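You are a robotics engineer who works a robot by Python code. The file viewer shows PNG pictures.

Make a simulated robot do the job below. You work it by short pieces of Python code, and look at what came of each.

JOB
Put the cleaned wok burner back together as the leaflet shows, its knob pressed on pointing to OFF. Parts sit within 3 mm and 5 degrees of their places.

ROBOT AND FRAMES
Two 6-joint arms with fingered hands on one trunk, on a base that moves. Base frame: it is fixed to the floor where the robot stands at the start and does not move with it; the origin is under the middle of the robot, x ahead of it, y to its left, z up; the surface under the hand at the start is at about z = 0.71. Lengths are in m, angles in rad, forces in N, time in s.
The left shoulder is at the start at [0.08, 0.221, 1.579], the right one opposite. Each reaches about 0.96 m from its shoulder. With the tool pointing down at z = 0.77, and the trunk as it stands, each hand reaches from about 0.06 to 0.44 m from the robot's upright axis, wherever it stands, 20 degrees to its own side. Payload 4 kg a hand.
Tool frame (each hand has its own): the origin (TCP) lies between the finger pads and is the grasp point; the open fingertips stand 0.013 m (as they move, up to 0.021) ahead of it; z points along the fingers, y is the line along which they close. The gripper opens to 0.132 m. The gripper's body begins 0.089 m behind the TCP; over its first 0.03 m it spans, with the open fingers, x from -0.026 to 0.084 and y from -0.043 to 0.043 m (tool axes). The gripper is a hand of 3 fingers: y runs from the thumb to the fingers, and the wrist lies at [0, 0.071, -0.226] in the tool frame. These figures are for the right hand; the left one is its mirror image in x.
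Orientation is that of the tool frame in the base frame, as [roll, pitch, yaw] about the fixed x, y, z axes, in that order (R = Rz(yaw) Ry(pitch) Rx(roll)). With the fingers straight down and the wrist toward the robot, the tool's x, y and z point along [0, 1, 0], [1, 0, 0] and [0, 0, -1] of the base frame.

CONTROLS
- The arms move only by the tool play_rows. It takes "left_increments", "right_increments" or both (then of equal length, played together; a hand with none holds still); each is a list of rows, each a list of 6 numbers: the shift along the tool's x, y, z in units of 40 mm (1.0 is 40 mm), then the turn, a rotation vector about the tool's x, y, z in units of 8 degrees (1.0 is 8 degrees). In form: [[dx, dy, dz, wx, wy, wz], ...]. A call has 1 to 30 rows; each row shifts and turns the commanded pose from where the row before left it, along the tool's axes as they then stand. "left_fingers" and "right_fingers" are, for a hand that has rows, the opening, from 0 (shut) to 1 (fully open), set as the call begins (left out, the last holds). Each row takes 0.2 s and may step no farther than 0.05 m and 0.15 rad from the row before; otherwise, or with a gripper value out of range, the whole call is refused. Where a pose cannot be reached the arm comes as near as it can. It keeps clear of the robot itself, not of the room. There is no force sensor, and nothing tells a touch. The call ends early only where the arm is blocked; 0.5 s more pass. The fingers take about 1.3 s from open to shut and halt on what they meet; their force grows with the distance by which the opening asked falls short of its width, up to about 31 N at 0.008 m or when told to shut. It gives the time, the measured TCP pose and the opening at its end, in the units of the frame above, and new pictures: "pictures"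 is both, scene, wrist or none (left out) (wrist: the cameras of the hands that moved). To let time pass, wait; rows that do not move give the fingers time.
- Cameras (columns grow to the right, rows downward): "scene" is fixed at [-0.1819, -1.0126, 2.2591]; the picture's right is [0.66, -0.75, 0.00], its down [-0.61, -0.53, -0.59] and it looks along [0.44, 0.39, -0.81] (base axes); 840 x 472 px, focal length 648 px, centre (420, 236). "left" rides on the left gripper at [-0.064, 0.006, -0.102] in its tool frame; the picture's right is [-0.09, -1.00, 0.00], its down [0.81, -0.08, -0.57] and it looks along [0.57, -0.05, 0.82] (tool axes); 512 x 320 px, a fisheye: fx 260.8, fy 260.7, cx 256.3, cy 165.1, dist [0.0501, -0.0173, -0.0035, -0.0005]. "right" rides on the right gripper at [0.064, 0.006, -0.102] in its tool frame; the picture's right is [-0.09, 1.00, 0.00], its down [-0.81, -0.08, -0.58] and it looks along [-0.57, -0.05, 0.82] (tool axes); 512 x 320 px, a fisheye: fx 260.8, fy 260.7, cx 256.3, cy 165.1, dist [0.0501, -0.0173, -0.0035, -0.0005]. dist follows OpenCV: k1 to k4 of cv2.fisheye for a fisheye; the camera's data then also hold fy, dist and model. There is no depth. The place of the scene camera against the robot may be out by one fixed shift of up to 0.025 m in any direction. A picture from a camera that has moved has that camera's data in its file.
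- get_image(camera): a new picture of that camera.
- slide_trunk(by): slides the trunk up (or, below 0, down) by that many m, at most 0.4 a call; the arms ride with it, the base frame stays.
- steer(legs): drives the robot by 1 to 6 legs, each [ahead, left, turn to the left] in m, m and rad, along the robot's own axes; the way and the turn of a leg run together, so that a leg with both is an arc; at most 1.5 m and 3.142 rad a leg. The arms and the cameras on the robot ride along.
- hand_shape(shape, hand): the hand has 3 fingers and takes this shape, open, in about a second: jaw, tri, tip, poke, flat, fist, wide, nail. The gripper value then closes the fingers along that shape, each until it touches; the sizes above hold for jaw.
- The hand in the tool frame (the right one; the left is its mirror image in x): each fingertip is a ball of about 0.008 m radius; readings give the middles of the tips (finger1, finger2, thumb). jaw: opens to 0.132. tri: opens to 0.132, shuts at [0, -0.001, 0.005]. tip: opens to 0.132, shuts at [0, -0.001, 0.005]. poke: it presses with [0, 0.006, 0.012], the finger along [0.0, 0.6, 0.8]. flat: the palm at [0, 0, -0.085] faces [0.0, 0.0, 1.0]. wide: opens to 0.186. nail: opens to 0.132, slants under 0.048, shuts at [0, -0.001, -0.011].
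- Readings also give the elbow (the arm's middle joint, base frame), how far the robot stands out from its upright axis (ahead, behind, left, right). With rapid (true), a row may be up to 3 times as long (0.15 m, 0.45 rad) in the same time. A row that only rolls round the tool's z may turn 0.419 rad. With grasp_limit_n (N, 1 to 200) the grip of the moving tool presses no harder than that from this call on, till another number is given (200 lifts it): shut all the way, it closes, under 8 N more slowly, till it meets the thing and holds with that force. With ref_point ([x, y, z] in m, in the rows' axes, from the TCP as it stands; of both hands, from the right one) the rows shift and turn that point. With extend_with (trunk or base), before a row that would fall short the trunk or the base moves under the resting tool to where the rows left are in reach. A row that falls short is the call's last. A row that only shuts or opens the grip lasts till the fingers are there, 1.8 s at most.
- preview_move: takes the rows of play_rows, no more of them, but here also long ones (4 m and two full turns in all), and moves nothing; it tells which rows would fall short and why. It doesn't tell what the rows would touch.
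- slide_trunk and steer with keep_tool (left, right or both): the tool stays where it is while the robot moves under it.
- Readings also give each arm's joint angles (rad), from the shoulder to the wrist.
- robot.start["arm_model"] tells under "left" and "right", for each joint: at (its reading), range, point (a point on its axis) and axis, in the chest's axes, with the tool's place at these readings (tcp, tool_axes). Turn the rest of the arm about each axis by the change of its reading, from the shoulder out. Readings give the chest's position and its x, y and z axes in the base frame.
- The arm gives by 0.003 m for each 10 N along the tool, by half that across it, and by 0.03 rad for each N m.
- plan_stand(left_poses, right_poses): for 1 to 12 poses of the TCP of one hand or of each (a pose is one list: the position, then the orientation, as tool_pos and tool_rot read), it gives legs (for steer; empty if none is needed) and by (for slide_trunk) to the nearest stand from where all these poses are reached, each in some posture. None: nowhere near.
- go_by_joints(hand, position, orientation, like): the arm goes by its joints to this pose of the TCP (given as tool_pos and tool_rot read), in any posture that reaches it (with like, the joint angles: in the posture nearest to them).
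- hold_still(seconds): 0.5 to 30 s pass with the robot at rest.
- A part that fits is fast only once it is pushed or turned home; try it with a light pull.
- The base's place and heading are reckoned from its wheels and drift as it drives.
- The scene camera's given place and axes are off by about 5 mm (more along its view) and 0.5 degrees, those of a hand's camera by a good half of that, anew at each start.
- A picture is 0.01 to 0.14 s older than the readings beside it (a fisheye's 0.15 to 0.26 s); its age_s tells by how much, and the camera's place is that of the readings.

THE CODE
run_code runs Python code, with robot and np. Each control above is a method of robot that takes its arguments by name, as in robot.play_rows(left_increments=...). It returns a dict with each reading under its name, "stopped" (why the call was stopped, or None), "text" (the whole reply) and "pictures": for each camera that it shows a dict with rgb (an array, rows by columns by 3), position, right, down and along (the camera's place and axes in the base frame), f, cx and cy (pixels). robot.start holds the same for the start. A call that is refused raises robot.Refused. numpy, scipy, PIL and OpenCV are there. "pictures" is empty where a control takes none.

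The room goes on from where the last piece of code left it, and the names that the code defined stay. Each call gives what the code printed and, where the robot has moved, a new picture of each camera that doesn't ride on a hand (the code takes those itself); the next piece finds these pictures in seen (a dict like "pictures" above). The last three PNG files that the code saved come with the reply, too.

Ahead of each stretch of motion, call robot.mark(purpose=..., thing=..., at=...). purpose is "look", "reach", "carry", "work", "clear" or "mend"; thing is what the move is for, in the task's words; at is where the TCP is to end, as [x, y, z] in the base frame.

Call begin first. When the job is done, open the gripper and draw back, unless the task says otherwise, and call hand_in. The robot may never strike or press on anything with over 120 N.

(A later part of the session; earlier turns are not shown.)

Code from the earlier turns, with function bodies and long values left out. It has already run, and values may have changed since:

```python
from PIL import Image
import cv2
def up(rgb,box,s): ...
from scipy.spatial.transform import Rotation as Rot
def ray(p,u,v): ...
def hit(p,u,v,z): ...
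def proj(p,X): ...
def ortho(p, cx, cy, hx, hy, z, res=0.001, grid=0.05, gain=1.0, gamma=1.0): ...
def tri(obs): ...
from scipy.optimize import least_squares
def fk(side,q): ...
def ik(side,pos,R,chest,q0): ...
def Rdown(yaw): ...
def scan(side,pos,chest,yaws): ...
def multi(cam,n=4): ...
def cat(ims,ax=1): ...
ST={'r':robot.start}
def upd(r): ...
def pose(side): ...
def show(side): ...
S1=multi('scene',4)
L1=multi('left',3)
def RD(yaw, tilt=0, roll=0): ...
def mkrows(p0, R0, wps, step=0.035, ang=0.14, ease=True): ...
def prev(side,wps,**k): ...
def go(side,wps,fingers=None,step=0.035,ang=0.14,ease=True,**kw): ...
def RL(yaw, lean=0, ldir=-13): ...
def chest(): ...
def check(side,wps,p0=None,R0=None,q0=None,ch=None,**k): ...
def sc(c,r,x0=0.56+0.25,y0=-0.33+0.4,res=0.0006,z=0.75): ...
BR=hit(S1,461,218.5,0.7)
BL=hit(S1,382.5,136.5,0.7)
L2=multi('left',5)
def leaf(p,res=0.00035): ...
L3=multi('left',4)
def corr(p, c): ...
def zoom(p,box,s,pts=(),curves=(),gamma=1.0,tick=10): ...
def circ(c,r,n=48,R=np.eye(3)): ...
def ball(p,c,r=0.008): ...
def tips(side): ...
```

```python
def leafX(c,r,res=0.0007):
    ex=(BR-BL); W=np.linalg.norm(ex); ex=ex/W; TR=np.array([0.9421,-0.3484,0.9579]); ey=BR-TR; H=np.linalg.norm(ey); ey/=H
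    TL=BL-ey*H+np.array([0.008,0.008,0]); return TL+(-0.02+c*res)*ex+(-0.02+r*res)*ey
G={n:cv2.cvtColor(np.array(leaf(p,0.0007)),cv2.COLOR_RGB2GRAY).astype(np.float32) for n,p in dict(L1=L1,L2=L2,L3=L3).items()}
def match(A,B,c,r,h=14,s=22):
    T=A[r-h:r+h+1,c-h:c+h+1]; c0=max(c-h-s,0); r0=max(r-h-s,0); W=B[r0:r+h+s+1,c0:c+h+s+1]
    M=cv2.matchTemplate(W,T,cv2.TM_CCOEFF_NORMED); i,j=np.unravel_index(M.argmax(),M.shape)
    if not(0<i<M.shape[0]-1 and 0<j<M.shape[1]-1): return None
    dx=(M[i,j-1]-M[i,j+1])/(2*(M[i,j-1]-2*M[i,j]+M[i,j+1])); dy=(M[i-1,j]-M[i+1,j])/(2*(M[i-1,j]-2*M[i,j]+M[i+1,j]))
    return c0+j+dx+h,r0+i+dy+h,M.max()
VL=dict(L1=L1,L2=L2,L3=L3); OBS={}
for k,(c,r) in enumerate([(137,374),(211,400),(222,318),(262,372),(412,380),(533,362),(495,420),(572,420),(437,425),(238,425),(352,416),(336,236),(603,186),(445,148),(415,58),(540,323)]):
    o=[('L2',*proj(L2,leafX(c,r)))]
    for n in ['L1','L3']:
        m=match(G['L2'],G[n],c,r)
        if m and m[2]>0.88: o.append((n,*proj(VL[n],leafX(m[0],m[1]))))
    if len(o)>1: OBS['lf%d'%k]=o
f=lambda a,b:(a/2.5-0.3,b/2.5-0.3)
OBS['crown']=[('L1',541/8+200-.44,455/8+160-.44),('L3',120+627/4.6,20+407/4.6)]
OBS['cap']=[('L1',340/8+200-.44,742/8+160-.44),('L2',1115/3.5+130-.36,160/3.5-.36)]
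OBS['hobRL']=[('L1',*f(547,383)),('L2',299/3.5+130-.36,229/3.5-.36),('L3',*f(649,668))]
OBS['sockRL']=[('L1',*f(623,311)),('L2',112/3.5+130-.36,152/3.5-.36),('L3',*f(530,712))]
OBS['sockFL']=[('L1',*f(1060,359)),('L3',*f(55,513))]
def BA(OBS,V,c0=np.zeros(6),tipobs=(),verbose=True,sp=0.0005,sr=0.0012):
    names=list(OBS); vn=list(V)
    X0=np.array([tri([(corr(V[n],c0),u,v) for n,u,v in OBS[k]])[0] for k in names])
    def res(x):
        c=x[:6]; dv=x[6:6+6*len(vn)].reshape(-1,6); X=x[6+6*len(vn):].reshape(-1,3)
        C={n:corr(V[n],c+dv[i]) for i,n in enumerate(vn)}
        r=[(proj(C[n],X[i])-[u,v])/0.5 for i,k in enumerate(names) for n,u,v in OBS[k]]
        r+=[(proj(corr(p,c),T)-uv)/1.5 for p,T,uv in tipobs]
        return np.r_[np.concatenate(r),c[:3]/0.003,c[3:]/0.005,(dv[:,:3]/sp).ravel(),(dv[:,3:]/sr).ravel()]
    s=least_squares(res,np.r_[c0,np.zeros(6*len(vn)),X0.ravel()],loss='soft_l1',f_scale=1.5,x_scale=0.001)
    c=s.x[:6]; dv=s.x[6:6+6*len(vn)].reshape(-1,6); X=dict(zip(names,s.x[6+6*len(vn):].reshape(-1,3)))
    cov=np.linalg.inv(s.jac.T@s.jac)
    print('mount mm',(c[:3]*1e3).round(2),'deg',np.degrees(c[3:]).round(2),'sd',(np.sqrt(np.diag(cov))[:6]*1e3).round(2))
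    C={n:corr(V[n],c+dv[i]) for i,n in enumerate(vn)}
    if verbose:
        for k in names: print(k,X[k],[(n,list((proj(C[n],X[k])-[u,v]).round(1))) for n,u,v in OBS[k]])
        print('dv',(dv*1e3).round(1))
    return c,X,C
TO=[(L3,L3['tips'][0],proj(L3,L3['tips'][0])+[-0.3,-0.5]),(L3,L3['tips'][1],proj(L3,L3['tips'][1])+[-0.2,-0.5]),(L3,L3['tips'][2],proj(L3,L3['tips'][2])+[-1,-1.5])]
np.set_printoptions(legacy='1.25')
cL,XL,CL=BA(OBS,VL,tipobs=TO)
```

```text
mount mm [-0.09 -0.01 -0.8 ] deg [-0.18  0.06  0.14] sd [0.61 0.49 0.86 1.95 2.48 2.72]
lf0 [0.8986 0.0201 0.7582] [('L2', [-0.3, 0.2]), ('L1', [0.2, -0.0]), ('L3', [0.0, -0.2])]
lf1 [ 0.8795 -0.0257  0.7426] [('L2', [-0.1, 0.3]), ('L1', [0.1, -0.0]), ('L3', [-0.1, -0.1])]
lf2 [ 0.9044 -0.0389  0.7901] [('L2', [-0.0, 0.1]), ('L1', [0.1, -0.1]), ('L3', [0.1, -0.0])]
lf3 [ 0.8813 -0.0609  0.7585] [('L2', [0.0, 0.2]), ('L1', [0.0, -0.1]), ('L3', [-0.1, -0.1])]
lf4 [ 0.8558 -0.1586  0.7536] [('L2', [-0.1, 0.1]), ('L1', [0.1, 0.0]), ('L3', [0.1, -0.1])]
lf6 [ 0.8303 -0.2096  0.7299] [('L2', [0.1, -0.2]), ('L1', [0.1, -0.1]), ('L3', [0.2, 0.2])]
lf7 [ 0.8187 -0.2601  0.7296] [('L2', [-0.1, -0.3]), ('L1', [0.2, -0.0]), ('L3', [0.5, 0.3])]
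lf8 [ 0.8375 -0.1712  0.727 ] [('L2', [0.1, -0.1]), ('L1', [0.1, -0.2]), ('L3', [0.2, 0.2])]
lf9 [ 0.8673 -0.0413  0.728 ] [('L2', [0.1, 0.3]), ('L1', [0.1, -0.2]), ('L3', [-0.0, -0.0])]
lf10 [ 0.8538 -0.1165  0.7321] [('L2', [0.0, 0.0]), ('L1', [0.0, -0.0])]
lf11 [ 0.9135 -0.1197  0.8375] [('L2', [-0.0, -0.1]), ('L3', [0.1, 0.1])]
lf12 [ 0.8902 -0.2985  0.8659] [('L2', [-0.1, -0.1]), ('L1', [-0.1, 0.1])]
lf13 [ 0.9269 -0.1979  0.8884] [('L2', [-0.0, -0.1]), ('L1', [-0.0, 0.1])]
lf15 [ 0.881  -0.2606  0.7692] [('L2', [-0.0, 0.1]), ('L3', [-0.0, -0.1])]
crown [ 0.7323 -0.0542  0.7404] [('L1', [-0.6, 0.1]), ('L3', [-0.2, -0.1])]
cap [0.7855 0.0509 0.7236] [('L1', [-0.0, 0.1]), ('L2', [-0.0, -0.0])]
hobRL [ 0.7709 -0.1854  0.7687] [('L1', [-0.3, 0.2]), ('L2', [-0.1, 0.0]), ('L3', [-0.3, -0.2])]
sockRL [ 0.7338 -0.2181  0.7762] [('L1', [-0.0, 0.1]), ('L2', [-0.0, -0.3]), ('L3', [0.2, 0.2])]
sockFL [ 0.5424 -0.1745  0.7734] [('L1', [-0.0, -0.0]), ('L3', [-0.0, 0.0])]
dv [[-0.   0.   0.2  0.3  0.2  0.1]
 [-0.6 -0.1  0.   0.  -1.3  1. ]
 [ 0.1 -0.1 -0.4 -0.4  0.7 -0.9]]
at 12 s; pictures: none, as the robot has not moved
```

```python
from scipy.ndimage import map_coordinates, gaussian_filter
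def edges(p,C,ctr,w=3.0,sig=0.7,mask=None):
    uv=proj(p,C); t=np.roll(uv,-1,0)-np.roll(uv,1,0); n=np.stack([t[:,1],-t[:,0]],1); n/=np.linalg.norm(n,axis=1)[:,None]
    im=gaussian_filter(p['rgb'].astype(float),(sig,sig,0)); ss=np.arange(-w,w+.01,0.2); out=[]
    H,W=im.shape[:2]
    for i in range(len(uv)):
        if mask is not None and not mask[i]: continue
        q=uv[i]+ss[:,None]*n[i]
        if q[:,0].min()<1 or q[:,1].min()<1 or q[:,0].max()>W-2 or q[:,1].max()>H-2: continue
        pr=np.stack([map_coordinates(im[...,k],[q[:,1],q[:,0]],order=1) for k in range(3)],1)
        pr=gaussian_filter(pr,(2,0),mode='nearest'); g=np.linalg.norm(np.gradient(pr,axis=0),axis=1); j=g.argmax()
        if 1<j<len(ss)-2 and g[j]>0.6: out.append((i,q[j],n[i],g[j]))
    return out
def fitcirc(views,c,r,free='xyzr',ws=(4,2.5,1.6),n=72,side=None,R=np.eye(3),quiet=False,masks=None):
    # side: None all; 'far' = half away from camera ; 'near'
    x=np.r_[c,r].astype(float); idx=['xyzr'.index(k) for k in free]; a=np.linspace(0,2*np.pi,n,endpoint=False)
    for w in ws:
        E=[]
        for k,p in enumerate(views):
            m=np.ones(n,bool)
            if side:
                d=R.T@(x[:3]-p['position']); dd=(np.cos(a)*d[0]+np.sin(a)*d[1])/np.hypot(d[0],d[1]); m=(dd>-0.25) if side=='far' else (dd<0.25)
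            if masks and masks[k] is not None: m=m&masks[k](np.degrees(a))
            E.append(edges(p,circ(x[:3],x[3],n,R),x[:3],w,mask=m))
        def res(y):
            z=x.copy(); z[idx]=y; C=circ(z[:3],z[3],n,R); o=[]
            for p,e in zip(views,E):
                uv=proj(p,C); o+=[(uv[i]-q)@nn for i,q,nn,g in e]
            return np.array(o)
        s=least_squares(res,x[idx],loss='cauchy',f_scale=0.4,x_scale=0.001); x[idx]=s.x
    if not quiet: print('circle',x.round(4),'n',[len(e) for e in E],'med',np.median(abs(s.fun)).round(2))
    return x
Vs=[CL['L1'],CL['L2'],CL['L3']]
cr=fitcirc(Vs,XL['crown'],0.0175)
fl=fitcirc(Vs,[0.7323,-0.0542,0.716],0.048)
rim=fitcirc(Vs,[0.7323,-0.0542,0.724],0.033)
capc=fitcirc([CL['L1'],CL['L2']],XL['cap'],0.019,side='far')
dish=fitcirc(Vs[:2],[0.619,-0.295,0.769],0.074,ws=(8,4,2))
cv=[circ(x[:3],x[3]) for x in (cr,fl,rim,capc,dish)]
cat([zoom(CL['L3'],(180,20,330,160),4.5,curves=cv,gamma=0.7),zoom(CL['L1'],(225,170,310,265),6.5,curves=cv,gamma=0.6)]).save('a.png')
zoom(CL['L1'],(280,0,512,130),5.6,curves=cv,gamma=0.6).save('b.png')
cat([zoom(CL['L3'],(230,52,270,88),16,gamma=0.6,tick=5),zoom(CL['L1'],(355,0,405,58),12,gamma=0.6,tick=5)]).save('c.png')
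```

```text
circle [ 0.7323 -0.0547  0.7413  0.0169] n [72, 36, 72] med 0.23
circle [ 0.7325 -0.0548  0.7198  0.0473] n [72, 30, 72] med 0.23
circle [ 0.7313 -0.0542  0.7223  0.0324] n [72, 28, 72] med 0.56
circle [0.7858 0.0526 0.7239 0.0186] n [42, 42] med 0.18
circle [ 0.6179 -0.2918  0.7709  0.0739] n [46, 18] med 0.18
at 12 s; pictures: a.png, b.png, c.png
```

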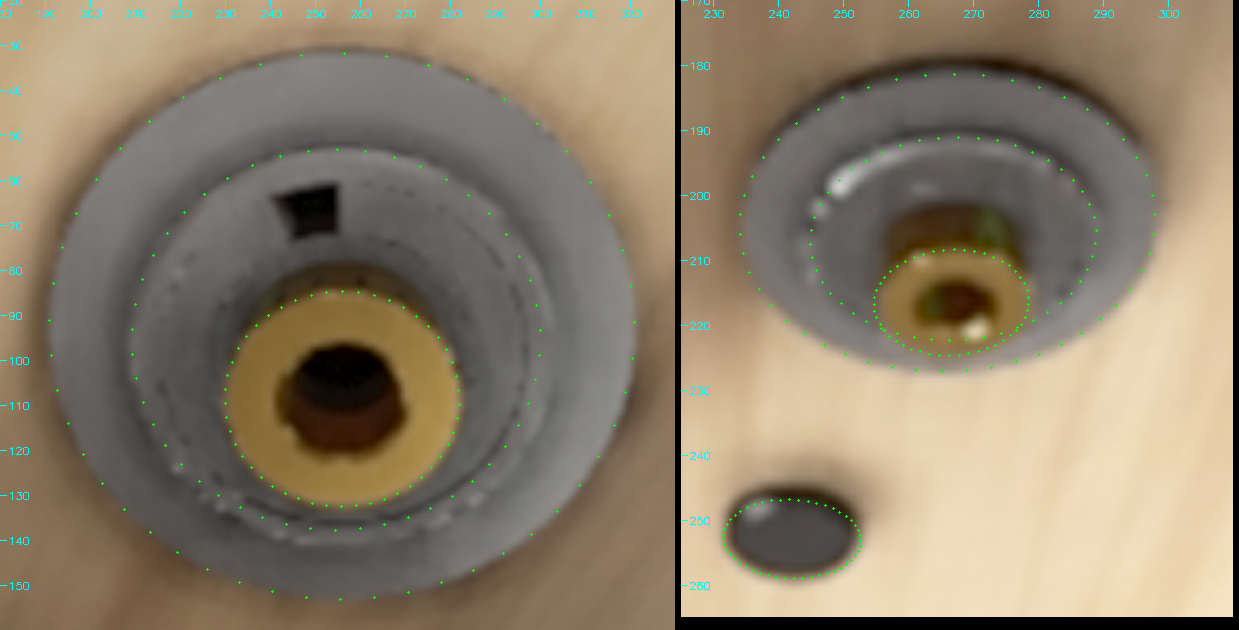

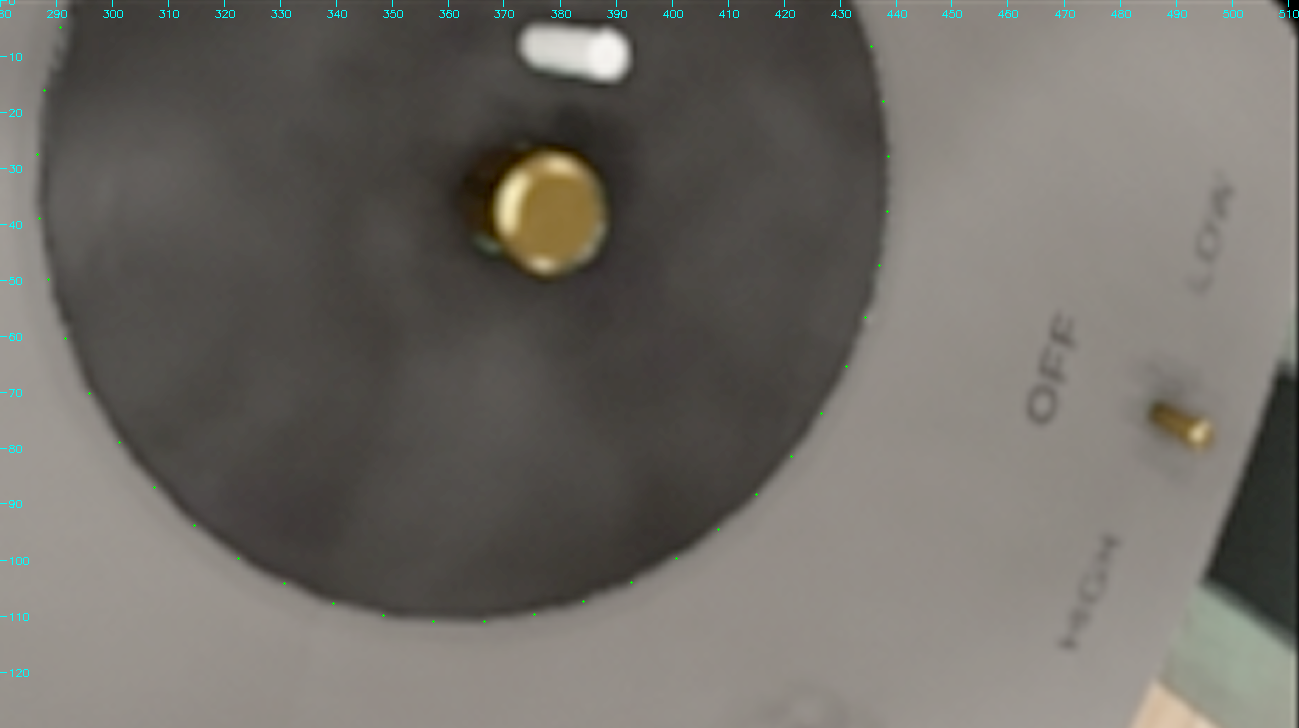

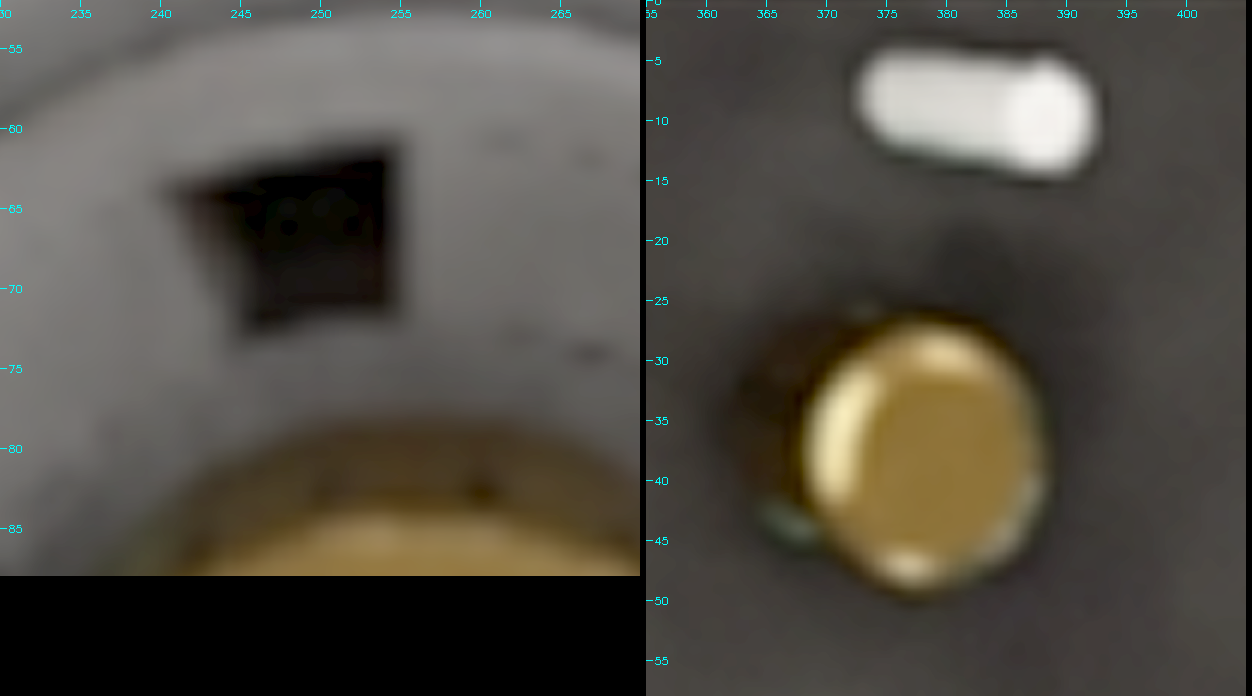

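```python
bc=np.array([0.7324,-0.0547])
for z in (0.718,0.720,0.723):
    H=np.array([hit(CL['L3'],u,v,z)[:2]-bc for u,v in [(240.2,63.3),(255.2,60.6),(255.2,72.0),(244.8,73.5)]])
    print(z,np.hypot(*H.T).round(4),np.degrees(np.arctan2(H[:,1],H[:,0])).round(1))
for z in (0.769,0.771):
    ib=hit(CL['L1'],376.5,8.2,z); print('ign base',ib,np.hypot(*(ib[:2]-dish[:2])),np.degrees(np.arctan2(*(ib[:2]-dish[:2])[::-1])))
for z in (0.785,0.79,0.795,0.80): print(z,'jet top',hit(CL['L1'],379,38.3,z),'ign top',hit(CL['L1'],388.3,9.7,z),'spin',hit(CL['L1'],494.3,77.2,z))
print('spin base',hit(CL['L1'],486.8,73.5,0.769))
print('hob dir',np.degrees(np.arctan2(*(XL['sockRL']-XL['sockFL'])[1::-1])),np.linalg.norm(XL['sockRL']-XL['sockFL']))
a=hit(CL['L1'],*f(547,383),0.769); b=hit(CL['L1'],*f(1149,433),0.769); print(a,b,np.degrees(np.arctan2(*(a-b)[1::-1])))
# crown base height
for z in (0.72,0.723,0.726): print(z,hit(CL['L3'],256,78,z),hit(CL['L1'],267.5,201,z))
# table height by wood texture and the seam
for z in (0.704,0.708,0.712):
    print(z,hit(CL['L1'],267,178.8,z),hit(CL['L3'],*f(649,572),z))
```

```text
0.718 [0.0274 0.0271 0.0189 0.0194] [128.4 106.2 106.6 128.7]
0.72 [0.0278 0.0275 0.0194 0.0199] [127.8 106.2 106.6 127.8]
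0.723 [0.0284 0.0282 0.0202 0.0206] [127.  106.2 106.6 126.7]
ign base [ 0.6111 -0.3156  0.769 ] 0.02474924519838459 -105.80525126578675
ign base [ 0.612  -0.3157  0.771 ] 0.024607408714578536 -103.71774613629323
0.785 jet top [ 0.6158 -0.2911  0.785 ] ign top [ 0.6076 -0.3155  0.785 ] spin [ 0.4671 -0.2584  0.785 ]
0.79 jet top [ 0.6182 -0.2919  0.79  ] ign top [ 0.6102 -0.3157  0.79  ] spin [ 0.473 -0.26   0.79 ]
0.795 jet top [ 0.6205 -0.2927  0.795 ] ign top [ 0.6127 -0.316   0.795 ] spin [ 0.4788 -0.2616  0.795 ]
0.8 jet top [ 0.6228 -0.2936  0.8   ] ign top [ 0.6152 -0.3162  0.8   ] spin [ 0.4847 -0.2632  0.8   ]
spin base [ 0.4635 -0.257   0.769 ]
hob dir -12.829072889304962 0.19633316908119272
[ 0.7704 -0.1858  0.769 ] [ 0.4628 -0.1178  0.769 ] -12.46228531331855
0.72 [ 0.7285 -0.0401  0.72  ] [ 0.7293 -0.0651  0.72  ]
0.723 [ 0.7283 -0.0393  0.723 ] [ 0.7291 -0.0679  0.723 ]
0.726 [ 0.728  -0.0385  0.726 ] [ 0.7289 -0.0708  0.726 ]
0.704 [ 0.7266 -0.0935  0.704 ] [ 0.7781 -0.2062  0.704 ]
0.708 [ 0.7264 -0.0967  0.708 ] [ 0.7768 -0.2018  0.708 ]
0.712 [ 0.7263 -0.0999  0.712 ] [ 0.7754 -0.1973  0.712 ]
at 12 s; pictures: none, as the robot has not moved
```

```python
ch=chest(); q0=np.array(ST['r']['left_joint angles']); qh=np.array([-0.45,0.72,0,0.41,0.15,-1.82,0.22])
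for dz in (0,0.02,0.035):
  for yaw in (-85,-75,-63):
    for tilt in (-10,0,10):
        q,e,m=ik('left',(0.7324,-0.0547,0.739),RD(yaw,tilt),ch,q0)
        o=[]
        for z in (0.797,0.815,0.835):
            q2,e2,m2=ik('left',(0.618,-0.292,z),RD(yaw+140.4,tilt),(ch[0]+[0,0,dz],ch[1]),qh); o.append('%.2f(el %.2f)'%(q2[5]+2.007,q2[3]) if e2<1e-4 else 'X')
        print(dz,yaw,tilt,'pick %.2f'%m if e<1e-4 else 'X',o)
for dz in (0,0.02,0.035):
    for n,s_,pos,ys in [('cap','left',(0.786,0.052,0.724),(-60,-45,-30)),('grate','right',(0.63,-0.59,0.755),(167,197,227))]:
        qq=q0 if s_=='left' else np.array([0.3,0.5,0,0.8,0.3,-1.2,1.5])
        print(dz,n,[ (lambda t:'%.2f'%t[2] if t[1]<1e-4 else 'X')(ik(s_,pos,RD(y),(ch[0]+[0,0,dz],ch[1]),qq)) for y in ys])
```

```text
0 -85 -10 pick 0.52 ['0.12(el 0.47)', '0.01(el 0.64)', '-0.07(el 0.77)']
0 -85 0 pick 0.38 ['0.12(el 0.46)', '0.01(el 0.63)', '-0.08(el 0.76)']
0 -85 10 pick 0.20 ['X', '0.04(el 0.54)', '-0.06(el 0.69)']
0 -75 -10 pick 0.74 ['0.10(el 0.59)', '0.01(el 0.72)', '-0.07(el 0.83)']
0 -75 0 pick 0.65 ['0.12(el 0.50)', '0.02(el 0.66)', '-0.07(el 0.78)']
0 -75 10 pick 0.54 ['X', '0.07(el 0.48)', '-0.04(el 0.65)']
0 -63 -10 pick 0.86 ['0.11(el 0.71)', '0.04(el 0.82)', '-0.03(el 0.92)']
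0 -63 0 pick 0.93 ['0.13(el 0.57)', '0.04(el 0.71)', '-0.04(el 0.82)']
0 -63 10 pick 0.89 ['X', '0.11(el 0.45)', '-0.01(el 0.64)']
0.02 -85 -10 pick 0.52 ['X', '0.14(el 0.44)', '0.01(el 0.64)']
0.02 -85 0 pick 0.38 ['X', '0.14(el 0.43)', '0.01(el 0.63)']
0.02 -85 10 pick 0.20 ['X', 'X', '0.04(el 0.54)']
0.02 -75 -10 pick 0.74 ['0.27(el 0.29)', '0.11(el 0.57)', '0.01(el 0.72)']
0.02 -75 0 pick 0.65 ['X', '0.14(el 0.48)', '0.02(el 0.66)']
0.02 -75 10 pick 0.54 ['X', 'X', '0.07(el 0.48)']
0.02 -63 -10 pick 0.86 ['0.21(el 0.55)', '0.12(el 0.70)', '0.04(el 0.82)']
0.02 -63 0 pick 0.93 ['X', '0.14(el 0.55)', '0.04(el 0.71)']
0.02 -63 10 pick 0.89 ['X', 'X', '0.11(el 0.45)']
0.035 -85 -10 pick 0.52 ['X', 'X', '0.10(el 0.51)']
0.035 -85 0 pick 0.38 ['X', 'X', '0.10(el 0.50)']
0.035 -85 10 pick 0.20 ['X', 'X', '0.18(el 0.31)']
0.035 -75 -10 pick 0.74 ['X', '0.23(el 0.37)', '0.09(el 0.61)']
0.035 -75 0 pick 0.65 ['X', 'X', '0.10(el 0.53)']
0.035 -75 10 pick 0.54 ['X', 'X', 'X']
0.035 -63 -10 pick 0.86 ['0.34(el 0.30)', '0.19(el 0.58)', '0.10(el 0.73)']
0.035 -63 0 pick 0.93 ['X', '0.27(el 0.34)', '0.11(el 0.60)']
0.035 -63 10 pick 0.89 ['X', 'X', 'X']
0 cap ['0.74', '0.64', '0.48']
0 grate ['-1.91', '-1.41', '-0.75']
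0.02 cap ['0.57', '0.42', 'X']
0.02 grate ['-1.98', '-1.48', '-0.79']
0.035 cap ['0.36', 'X', 'X']
0.035 grate ['-2.10', '-1.53', '-0.83']
at 12 s; pictures: none, as the robot has not moved
```

```python
Rg=RD(-63,-9)
Pg=np.array([*bc,0.7352])-Rg@np.array([0,0.0012,0.005])
print(Pg)
robot.mark(purpose='reach',thing='burner body',at=list(Pg))
go('left',[(Pg+[0,0,0.02],Rg),(Pg+[0,0,0.002],Rg)],fingers=0.42,step=0.015)
def snap(side,n=3):
    p=multi(side,n); p['tool']=pose(side); p['tips']=tips(side); p['raw']=dict(p)
    return corr(p,cL if side=='left' else cR)
L4=snap('left')
print(np.array(L4['tips']))
c4=fitcirc([L4],cr[:3],cr[3],free='xyz'); f4=fitcirc([L4],fl[:3],fl[3],free='xyz',side='near')
zoom(L4,(130,20,390,230),4.6,curves=[circ(x[:3],x[3]) for x in (cr,fl)]+[ball(L4,t) for t in L4['tips']],gamma=0.7,tick=20).save('a.png')
```

```text
[ 0.7338 -0.0549  0.7401]
left [ 0.7318 -0.0554  0.741 ] [179.79   9.05 -63.14] w 0.0544 q [-0.133, 0.339, 0.0, 0.942, -0.719, -0.986, -2.063] chest [0.1142, -0.154, 1.4398] t 13.0
  err mm [-2.  -0.5 -1.1] deg [-0.05  0.21 -0.11]
[[ 0.6948 -0.0593  0.7382]
 [ 0.7062 -0.0813  0.7346]
 [ 0.7638 -0.0388  0.7359]]
circle [ 0.7319 -0.0561  0.7392  0.0169] n [72] med 0.19
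circle [ 0.732  -0.0557  0.719   0.0473] n [35] med 0.13
at 13 s; pictures: scene, a.png
```

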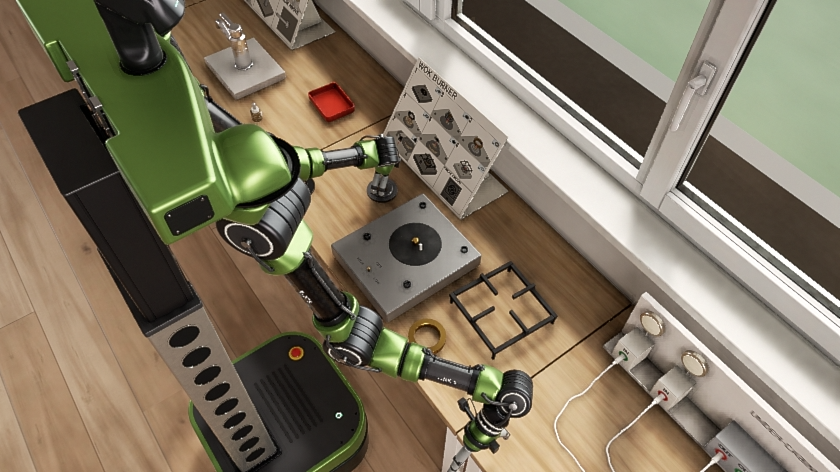

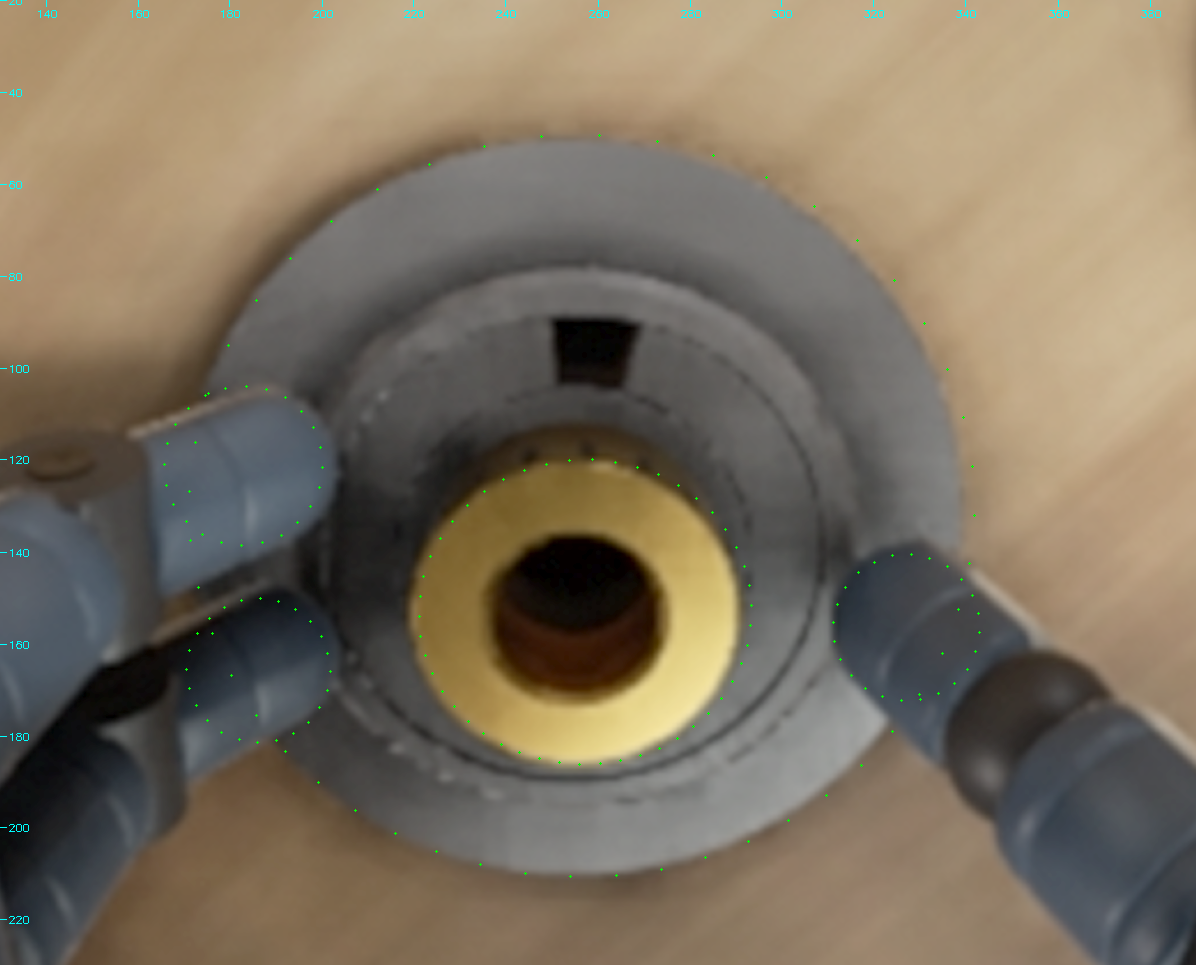

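```python
def nudge(side,d,rot=(0,0,0),fingers=None,n=1,**kw):
    # d in base frame (m), rot: base-frame rotvec (deg)
    p,R=pose(side); Rn=Rot.from_rotvec(np.radians(rot)).as_matrix()@R
    rows=mkrows(p,R,[(p+np.array(d),Rn)],step=max(np.linalg.norm(d)/n*1.0001,1e-6),ang=max(np.radians(np.linalg.norm(rot))/n*1.0001,1e-6),ease=False)
    a={side+'_increments':rows}
    if fingers is not None: a[side+'_fingers']=float(fingers)
    r=upd(robot.play_rows(**a,**kw)); show(side); print('  moved mm',((pose(side)[0]-p)*1e3).round(1)); return r
def grip(side,val,**kw):
    r=upd(robot.play_rows(**{side+'_increments':[[0]*6],side+'_fingers':float(val)},**kw)); show(side); print('  tips',r[side+'_fingertips']); return r
nudge('left',[0.001,0,-0.0012])
grip('left',0,grasp_limit_n=15)
L5=snap('left')
robot.mark(purpose='carry',thing='burner body',at=[0.618,-0.292,0.799])
upd(robot.slide_trunk(by=0.02)); show('left')
L6=snap('left')
cat([zoom(p,(150,30,370,230),3,gamma=0.7,tick=20) for p in (L5,L6)]).save('a.png')
```

```text
left [ 0.733  -0.0535  0.7403] [179.79   9.05 -63.14] w 0.0545 q [-0.131, 0.342, 0.0, 0.937, -0.721, -0.983, -2.061] chest [0.1142, -0.1541, 1.4398] t 13.6
  moved mm [ 1.2  1.9 -0.7]
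left [ 0.7331 -0.0533  0.7405] [179.62   9.   -63.14] w 0.0309 q [-0.129, 0.342, 0.0, 0.937, -0.716, -0.983, -2.065] chest [0.1141, -0.154, 1.4398] t 15.3
  tips [[-0.0123, 0.0191, 0.0053], [0.0118, 0.0312, 0.0057], [-0.0001, -0.0218, 0.0038]]
left [ 0.7333 -0.0551  0.7597] [179.68   9.22 -63.08] w 0.0246 q [-0.133, 0.337, 0.0, 0.956, -0.714, -0.995, -2.072] chest [0.1143, -0.1543, 1.4567] t 16.4
at 16 s; pictures: scene, a.png
```

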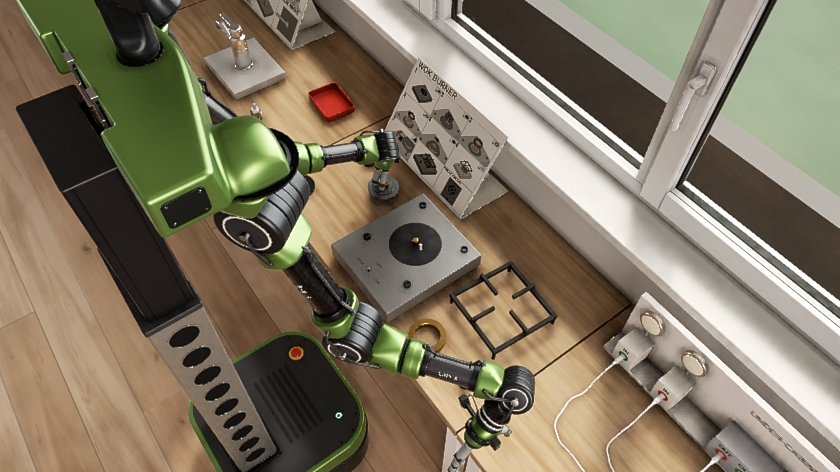

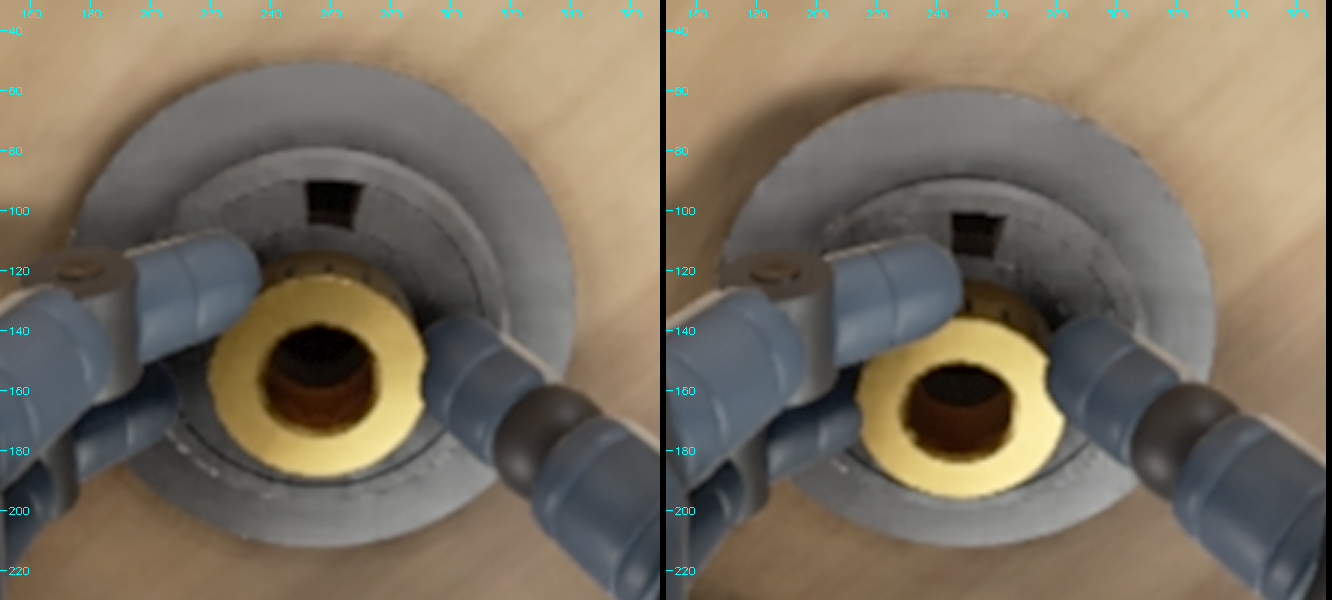

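```python
print(ST['r']['left_fingertips'])
def fitpose(views,c,R,model,ws=(5,3,1.8),n=90,quiet=False,fixR=False):
    # model: list of (z, r, maskfn or None) circles in the part's frame
    c=np.array(c,float); a=np.degrees(np.linspace(0,2*np.pi,n,endpoint=False))
    def curves(x):
        Rx=Rot.from_rotvec([x[3],x[4],0]).as_matrix()@R; return [circ(c+x[:3]+Rx[:,2]*z,r,n,Rx) for z,r,m in model],Rx
    x=np.zeros(5)
    for w in ws:
        Cs,_=curves(x); E=[[edges(p,C,None,w,mask=None if m[2] is None else m[2](a)) for C,m in zip(Cs,model)] for p in views]
        def res(x):
            Cs,_=curves(x); o=[]
            for p,Ep in zip(views,E):
                for C,e in zip(Cs,Ep):
                    uv=proj(p,C); o+=[(uv[i]-q)@nn for i,q,nn,g in e]
            return np.r_[o,x[3:]*(1e4 if fixR else 0)]
        s=least_squares(res,x,loss='cauchy',f_scale=0.4,x_scale=[.001,.001,.001,.02,.02]); x=s.x
    Cs,Rx=curves(x)
    if not quiet: print('pose',c+x[:3],'axis',Rx[:,2],'tilt deg',np.degrees(np.arccos(Rx[2,2])).round(2),'med',np.median(abs(s.fun)).round(2),len(s.fun))
    return c+x[:3],Rx,Cs
# part frame: origin crown top, x toward the hole
Rb0=Rot.from_euler('z',117,degrees=True).as_matrix()
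bc4=fitcirc([L4],cr[:3],0.0169,free='xyr'); 
for z,r in [(0.7198,0.0473),(0.725,0.032),(0.7413,0.0085)]: fitcirc([L4,CL['L3']],[0.732,-0.055,z],r,side='near' if r>0.01 else None)
near=lambda a:(a<95)|(a>265)
bodyM=[(0,0.0169,lambda a:(a<25)|(a>335)|((a>120)&(a<240))),(0,0.0088,None),(-0.0215,0.0473,lambda a:(a<75)|(a>285)|((a>135)&(a<225)))]
o4=fitpose([L4],[0.7315,-0.0552,0.7413],Rb0,bodyM)
o5=fitpose([L5],[0.7325,-0.054,0.7413],Rb0,bodyM)
c6=hit(L6,247,165.5,0.759)
o6=fitpose([L6],c6,Rot.from_rotvec(np.radians(-8)*Rb0[:,1]).as_matrix()@Rb0,bodyM,ws=(10,6,3,1.8))
o6b=fitpose([L6],c6,Rb0,bodyM,ws=(10,6,3,1.8))
cat([zoom(p,(150,30,370,230),3,curves=o[2],gamma=0.7,tick=20) for p,o in ((L5,o5),(L6,o6))]).save('a.png')
S2=multi('scene',4); zoom(S2,(355,160,410,215),14,gamma=0.7).save('b.png')
```

```text
[[-0.0118, 0.0127, 0.0044], [0.0124, 0.0258, 0.0044], [-0.0003, -0.0173, 0.0039]]
circle [ 0.7314 -0.0553  0.7413  0.0166] n [72] med 0.19
circle [ 0.7336 -0.0582  0.7087  0.0503] n [35, 42] med 0.37
circle [ 0.7337 -0.0577  0.7147  0.0351] n [34, 40] med 0.24
circle [ 0.733  -0.0572  0.7357  0.0098] n [72, 72] med 0.29
pose [ 0.7318 -0.0556  0.74  ] axis [-0.0014  0.0013  1.    ] tilt deg 0.11 med 0.36 195
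pose [ 0.7347 -0.0558  0.7417] axis [-0.0107 -0.0007  0.9999] tilt deg 0.61 med 0.48 195
pose [ 0.7351 -0.0632  0.7601] axis [ 0.0344 -0.0876  0.9956] tilt deg 5.4 med 0.59 195
pose [ 0.7351 -0.0632  0.7602] axis [ 0.0349 -0.0878  0.9955] tilt deg 5.42 med 0.58 195
at 16 s; pictures: a.png, b.png
```

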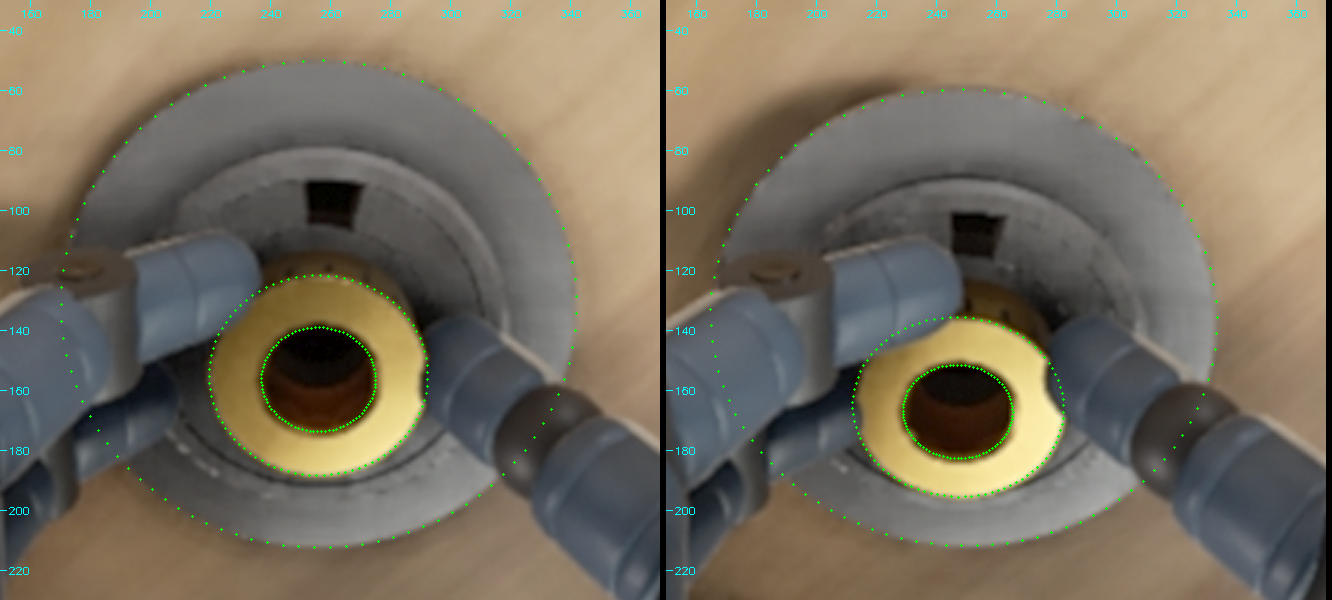

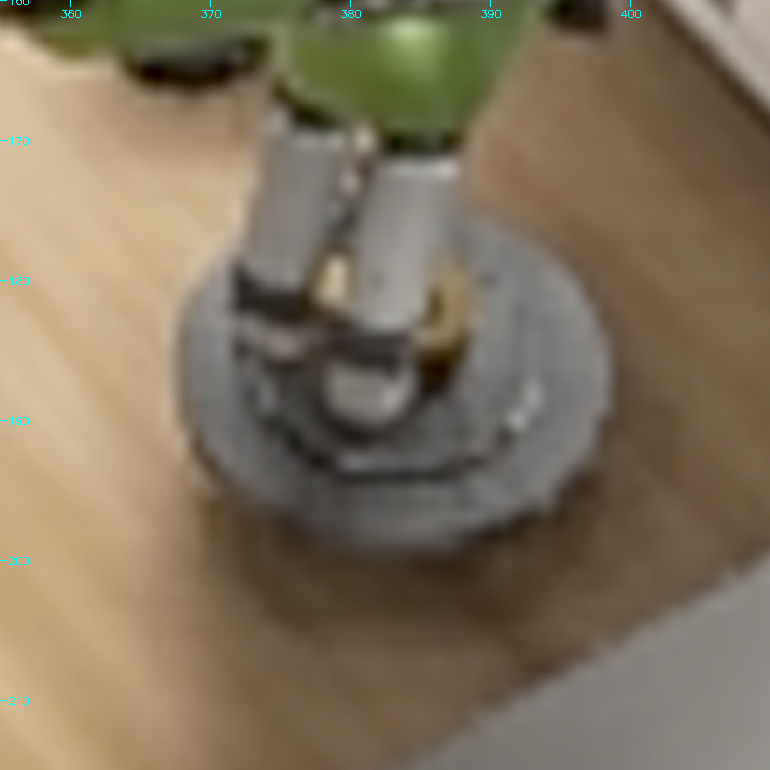

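```python
def level(Rx):
    ax=np.cross(Rx[:,2],[0,0,1]); s=np.linalg.norm(ax)
    return Rot.from_rotvec(ax/max(s,1e-9)*np.arcsin(s)).as_matrix()
def toolfor(tool,c,c2,D):
    p,R=tool; return np.array(c2)+D@(p-c), D@R
robot.mark(purpose='mend',thing='burner body',at=[0.733,-0.059,0.741])
D=level(o6[1]); pt,Rt=toolfor(L6['tool'],o6[0],[o6[0][0],o6[0][1]+0.002,0.7413],D)
print(pt,np.degrees(Rot.from_matrix(Rt).as_euler('xyz')))
go('left',[(pt+[0,0,0.008],Rt),(pt,Rt)],step=0.008,ang=0.06)
grip('left',0.37)
L7=snap('left')
o7=fitpose([L7],hit(L7,247,163,0.7413),Rb0,bodyM,ws=(10,6,3,1.8))
print(np.array(L7['tips']))
zoom(L7,(150,30,370,230),4,curves=o7[2],gamma=0.7,tick=20).save('a.png')
```

```text
[ 0.7333 -0.0532  0.7401] [179.1641   3.8494 -63.1414]
left [ 0.7339 -0.0523  0.7419] [179.28   3.72 -63.2 ] w 0.0238 q [-0.093, 0.307, 0.0, 0.949, -0.67, -0.88, -2.051] chest [0.1139, -0.1541, 1.4567] t 17.9
  err mm [0.6 0.9 1.8] deg [-0.06 -0.16 -0.06]
left [ 0.7336 -0.0513  0.7402] [179.28   3.72 -63.2 ] w 0.0487 q [-0.093, 0.311, 0.0, 0.944, -0.672, -0.88, -2.047] chest [0.1138, -0.1541, 1.4567] t 19.3
  tips [[-0.0116, 0.0333, 0.0062], [0.0117, 0.0326, 0.0049], [-0.0002, -0.0346, 0.0038]]
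pose [ 0.7347 -0.0605  0.7412] axis [-0.0057 -0.0046  1.    ] tilt deg 0.42 med 0.4 195
[[ 0.6984 -0.0557  0.7352]
 [ 0.7096 -0.0762  0.735 ]
 [ 0.7642 -0.0353  0.736 ]]
at 19 s; pictures: scene, a.png
```

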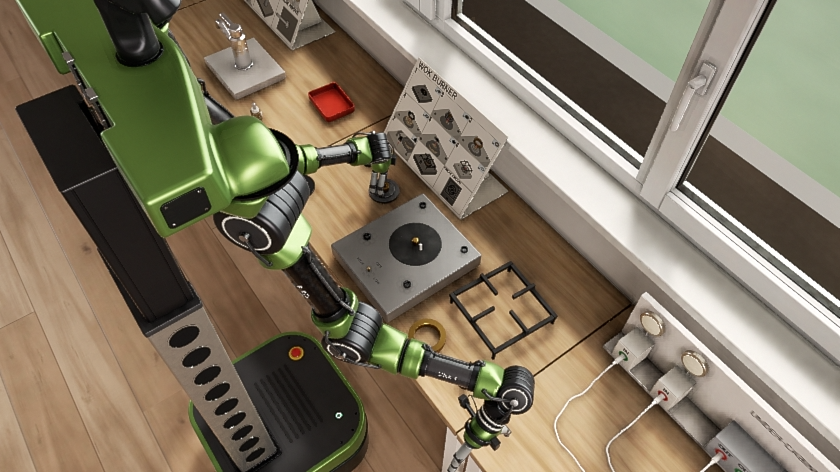

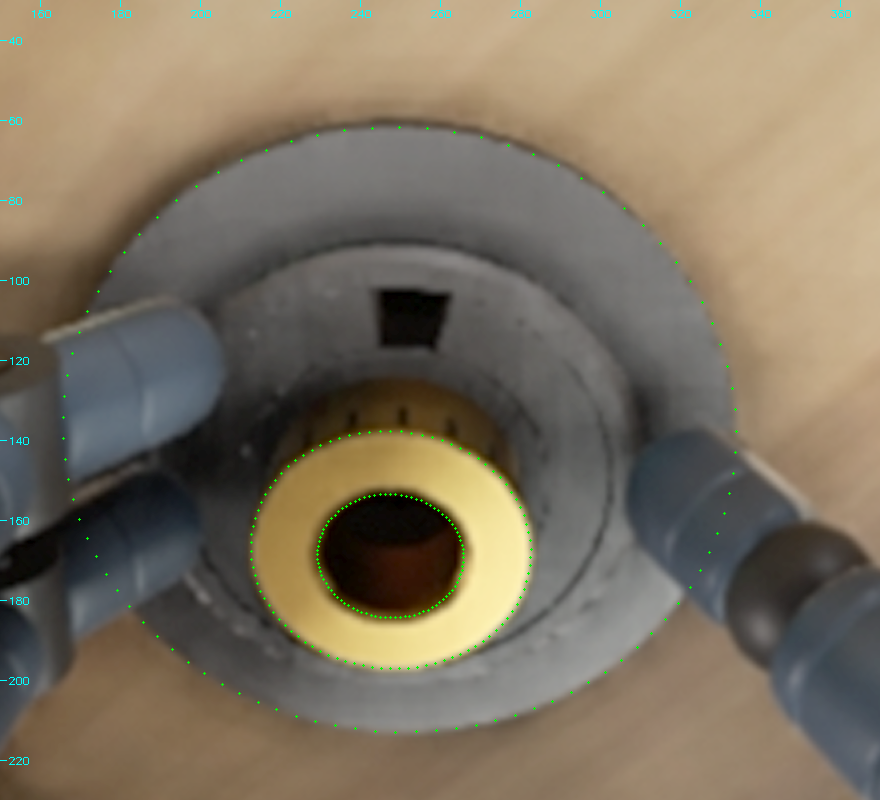

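```python
p,R=L7['tool']
want=o7[0]-[0,0,0.0050]
d=want-(p+R@np.array([0,0.0008,0.005])); print(d)
nudge('left',d)
L8=snap('left'); o8=fitpose([L8],o7[0],Rb0,bodyM,ws=(8,5,3,1.8)); p,R=L8['tool']; print('crown top in tool',R.T@(o8[0]-p), 'ball z rel top',[round(t[2]-o8[0][2],4) for t in L8['tips']])
zoom(L8,(150,30,370,230),4,curves=o8[2],gamma=0.7,tick=20).save('a.png')
```

```text
[ 0.002  -0.0091  0.001 ]
left [ 0.7358 -0.0616  0.7416] [179.28   3.78 -63.31] w 0.0481 q [-0.11, 0.332, 0.0, 0.906, -0.686, -0.876, -2.018] chest [0.1121, -0.1554, 1.46] t 20.0
  moved mm [  2.2 -10.3   1.4]
pose [ 0.7352 -0.063   0.741 ] axis [0.0019 0.0033 1.    ] tilt deg 0.22 med 0.37 195
crown top in tool [0.001  0.0012 0.0005] ball z rel top [-0.0045, -0.0047, -0.0037]
at 20 s; pictures: scene, a.png
```

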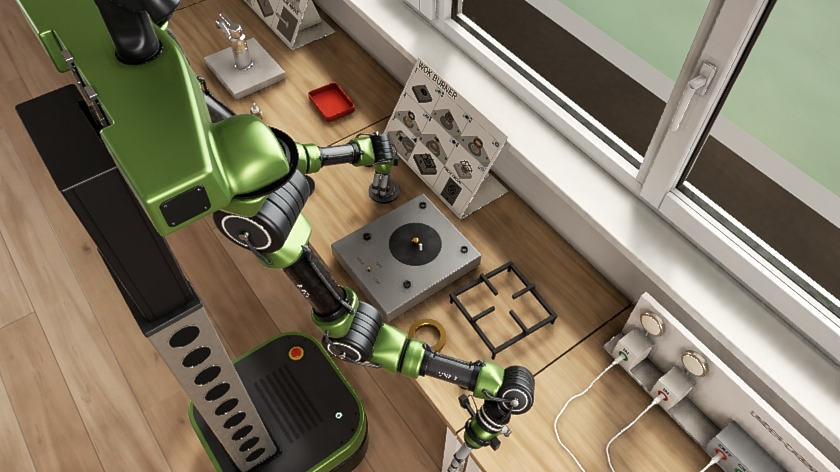

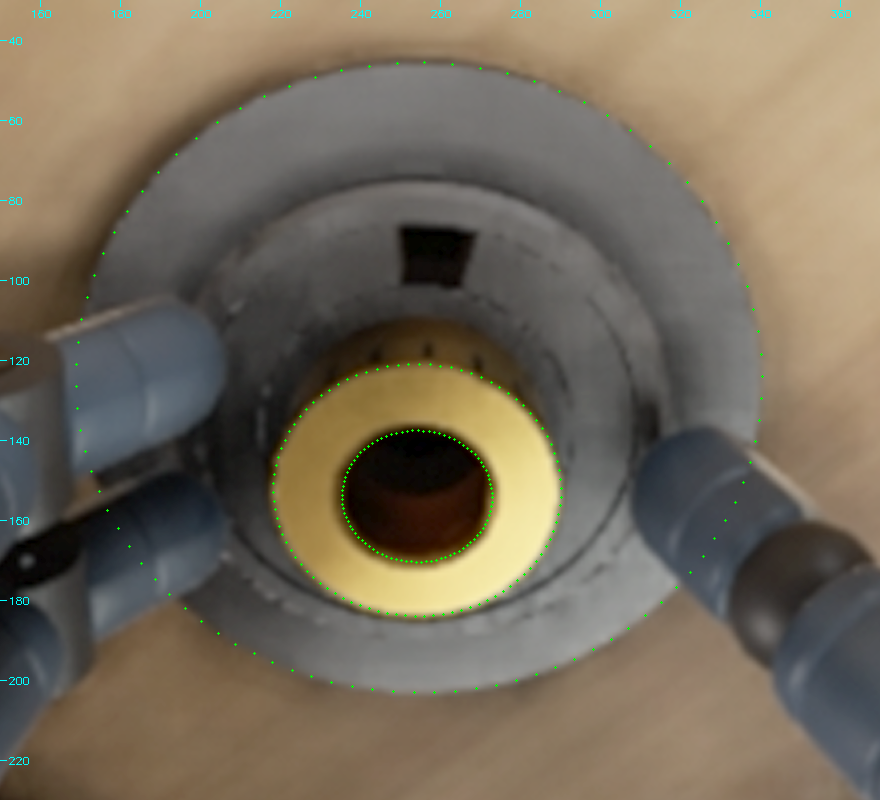

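```python
grip('left',0,grasp_limit_n=15)
L9=snap('left'); o9=fitpose([L9],o8[0],Rb0,bodyM,ws=(8,5,3,1.8)); p,R=L9['tool']; print('crown top in tool',R.T@(o9[0]-p))
zoom(L9,(150,30,370,230),4,curves=o9[2],gamma=0.7,tick=20).save('a.png')
```

```text
left [ 0.7358 -0.0619  0.7411] [179.16   3.72 -63.08] w 0.0258 q [-0.11, 0.332, 0.0, 0.904, -0.686, -0.876, -2.018] chest [0.1123, -0.1551, 1.4599] t 21.5
  tips [[-0.0114, 0.0207, 0.0054], [0.012, 0.0227, 0.0046], [-0.0001, -0.0208, 0.0043]]
pose [ 0.7348 -0.0627  0.7404] axis [0.001  0.0069 1.    ] tilt deg 0.4 med 0.42 194
crown top in tool [0.0003 0.0013 0.0007]
at 22 s; pictures: scene, a.png
```

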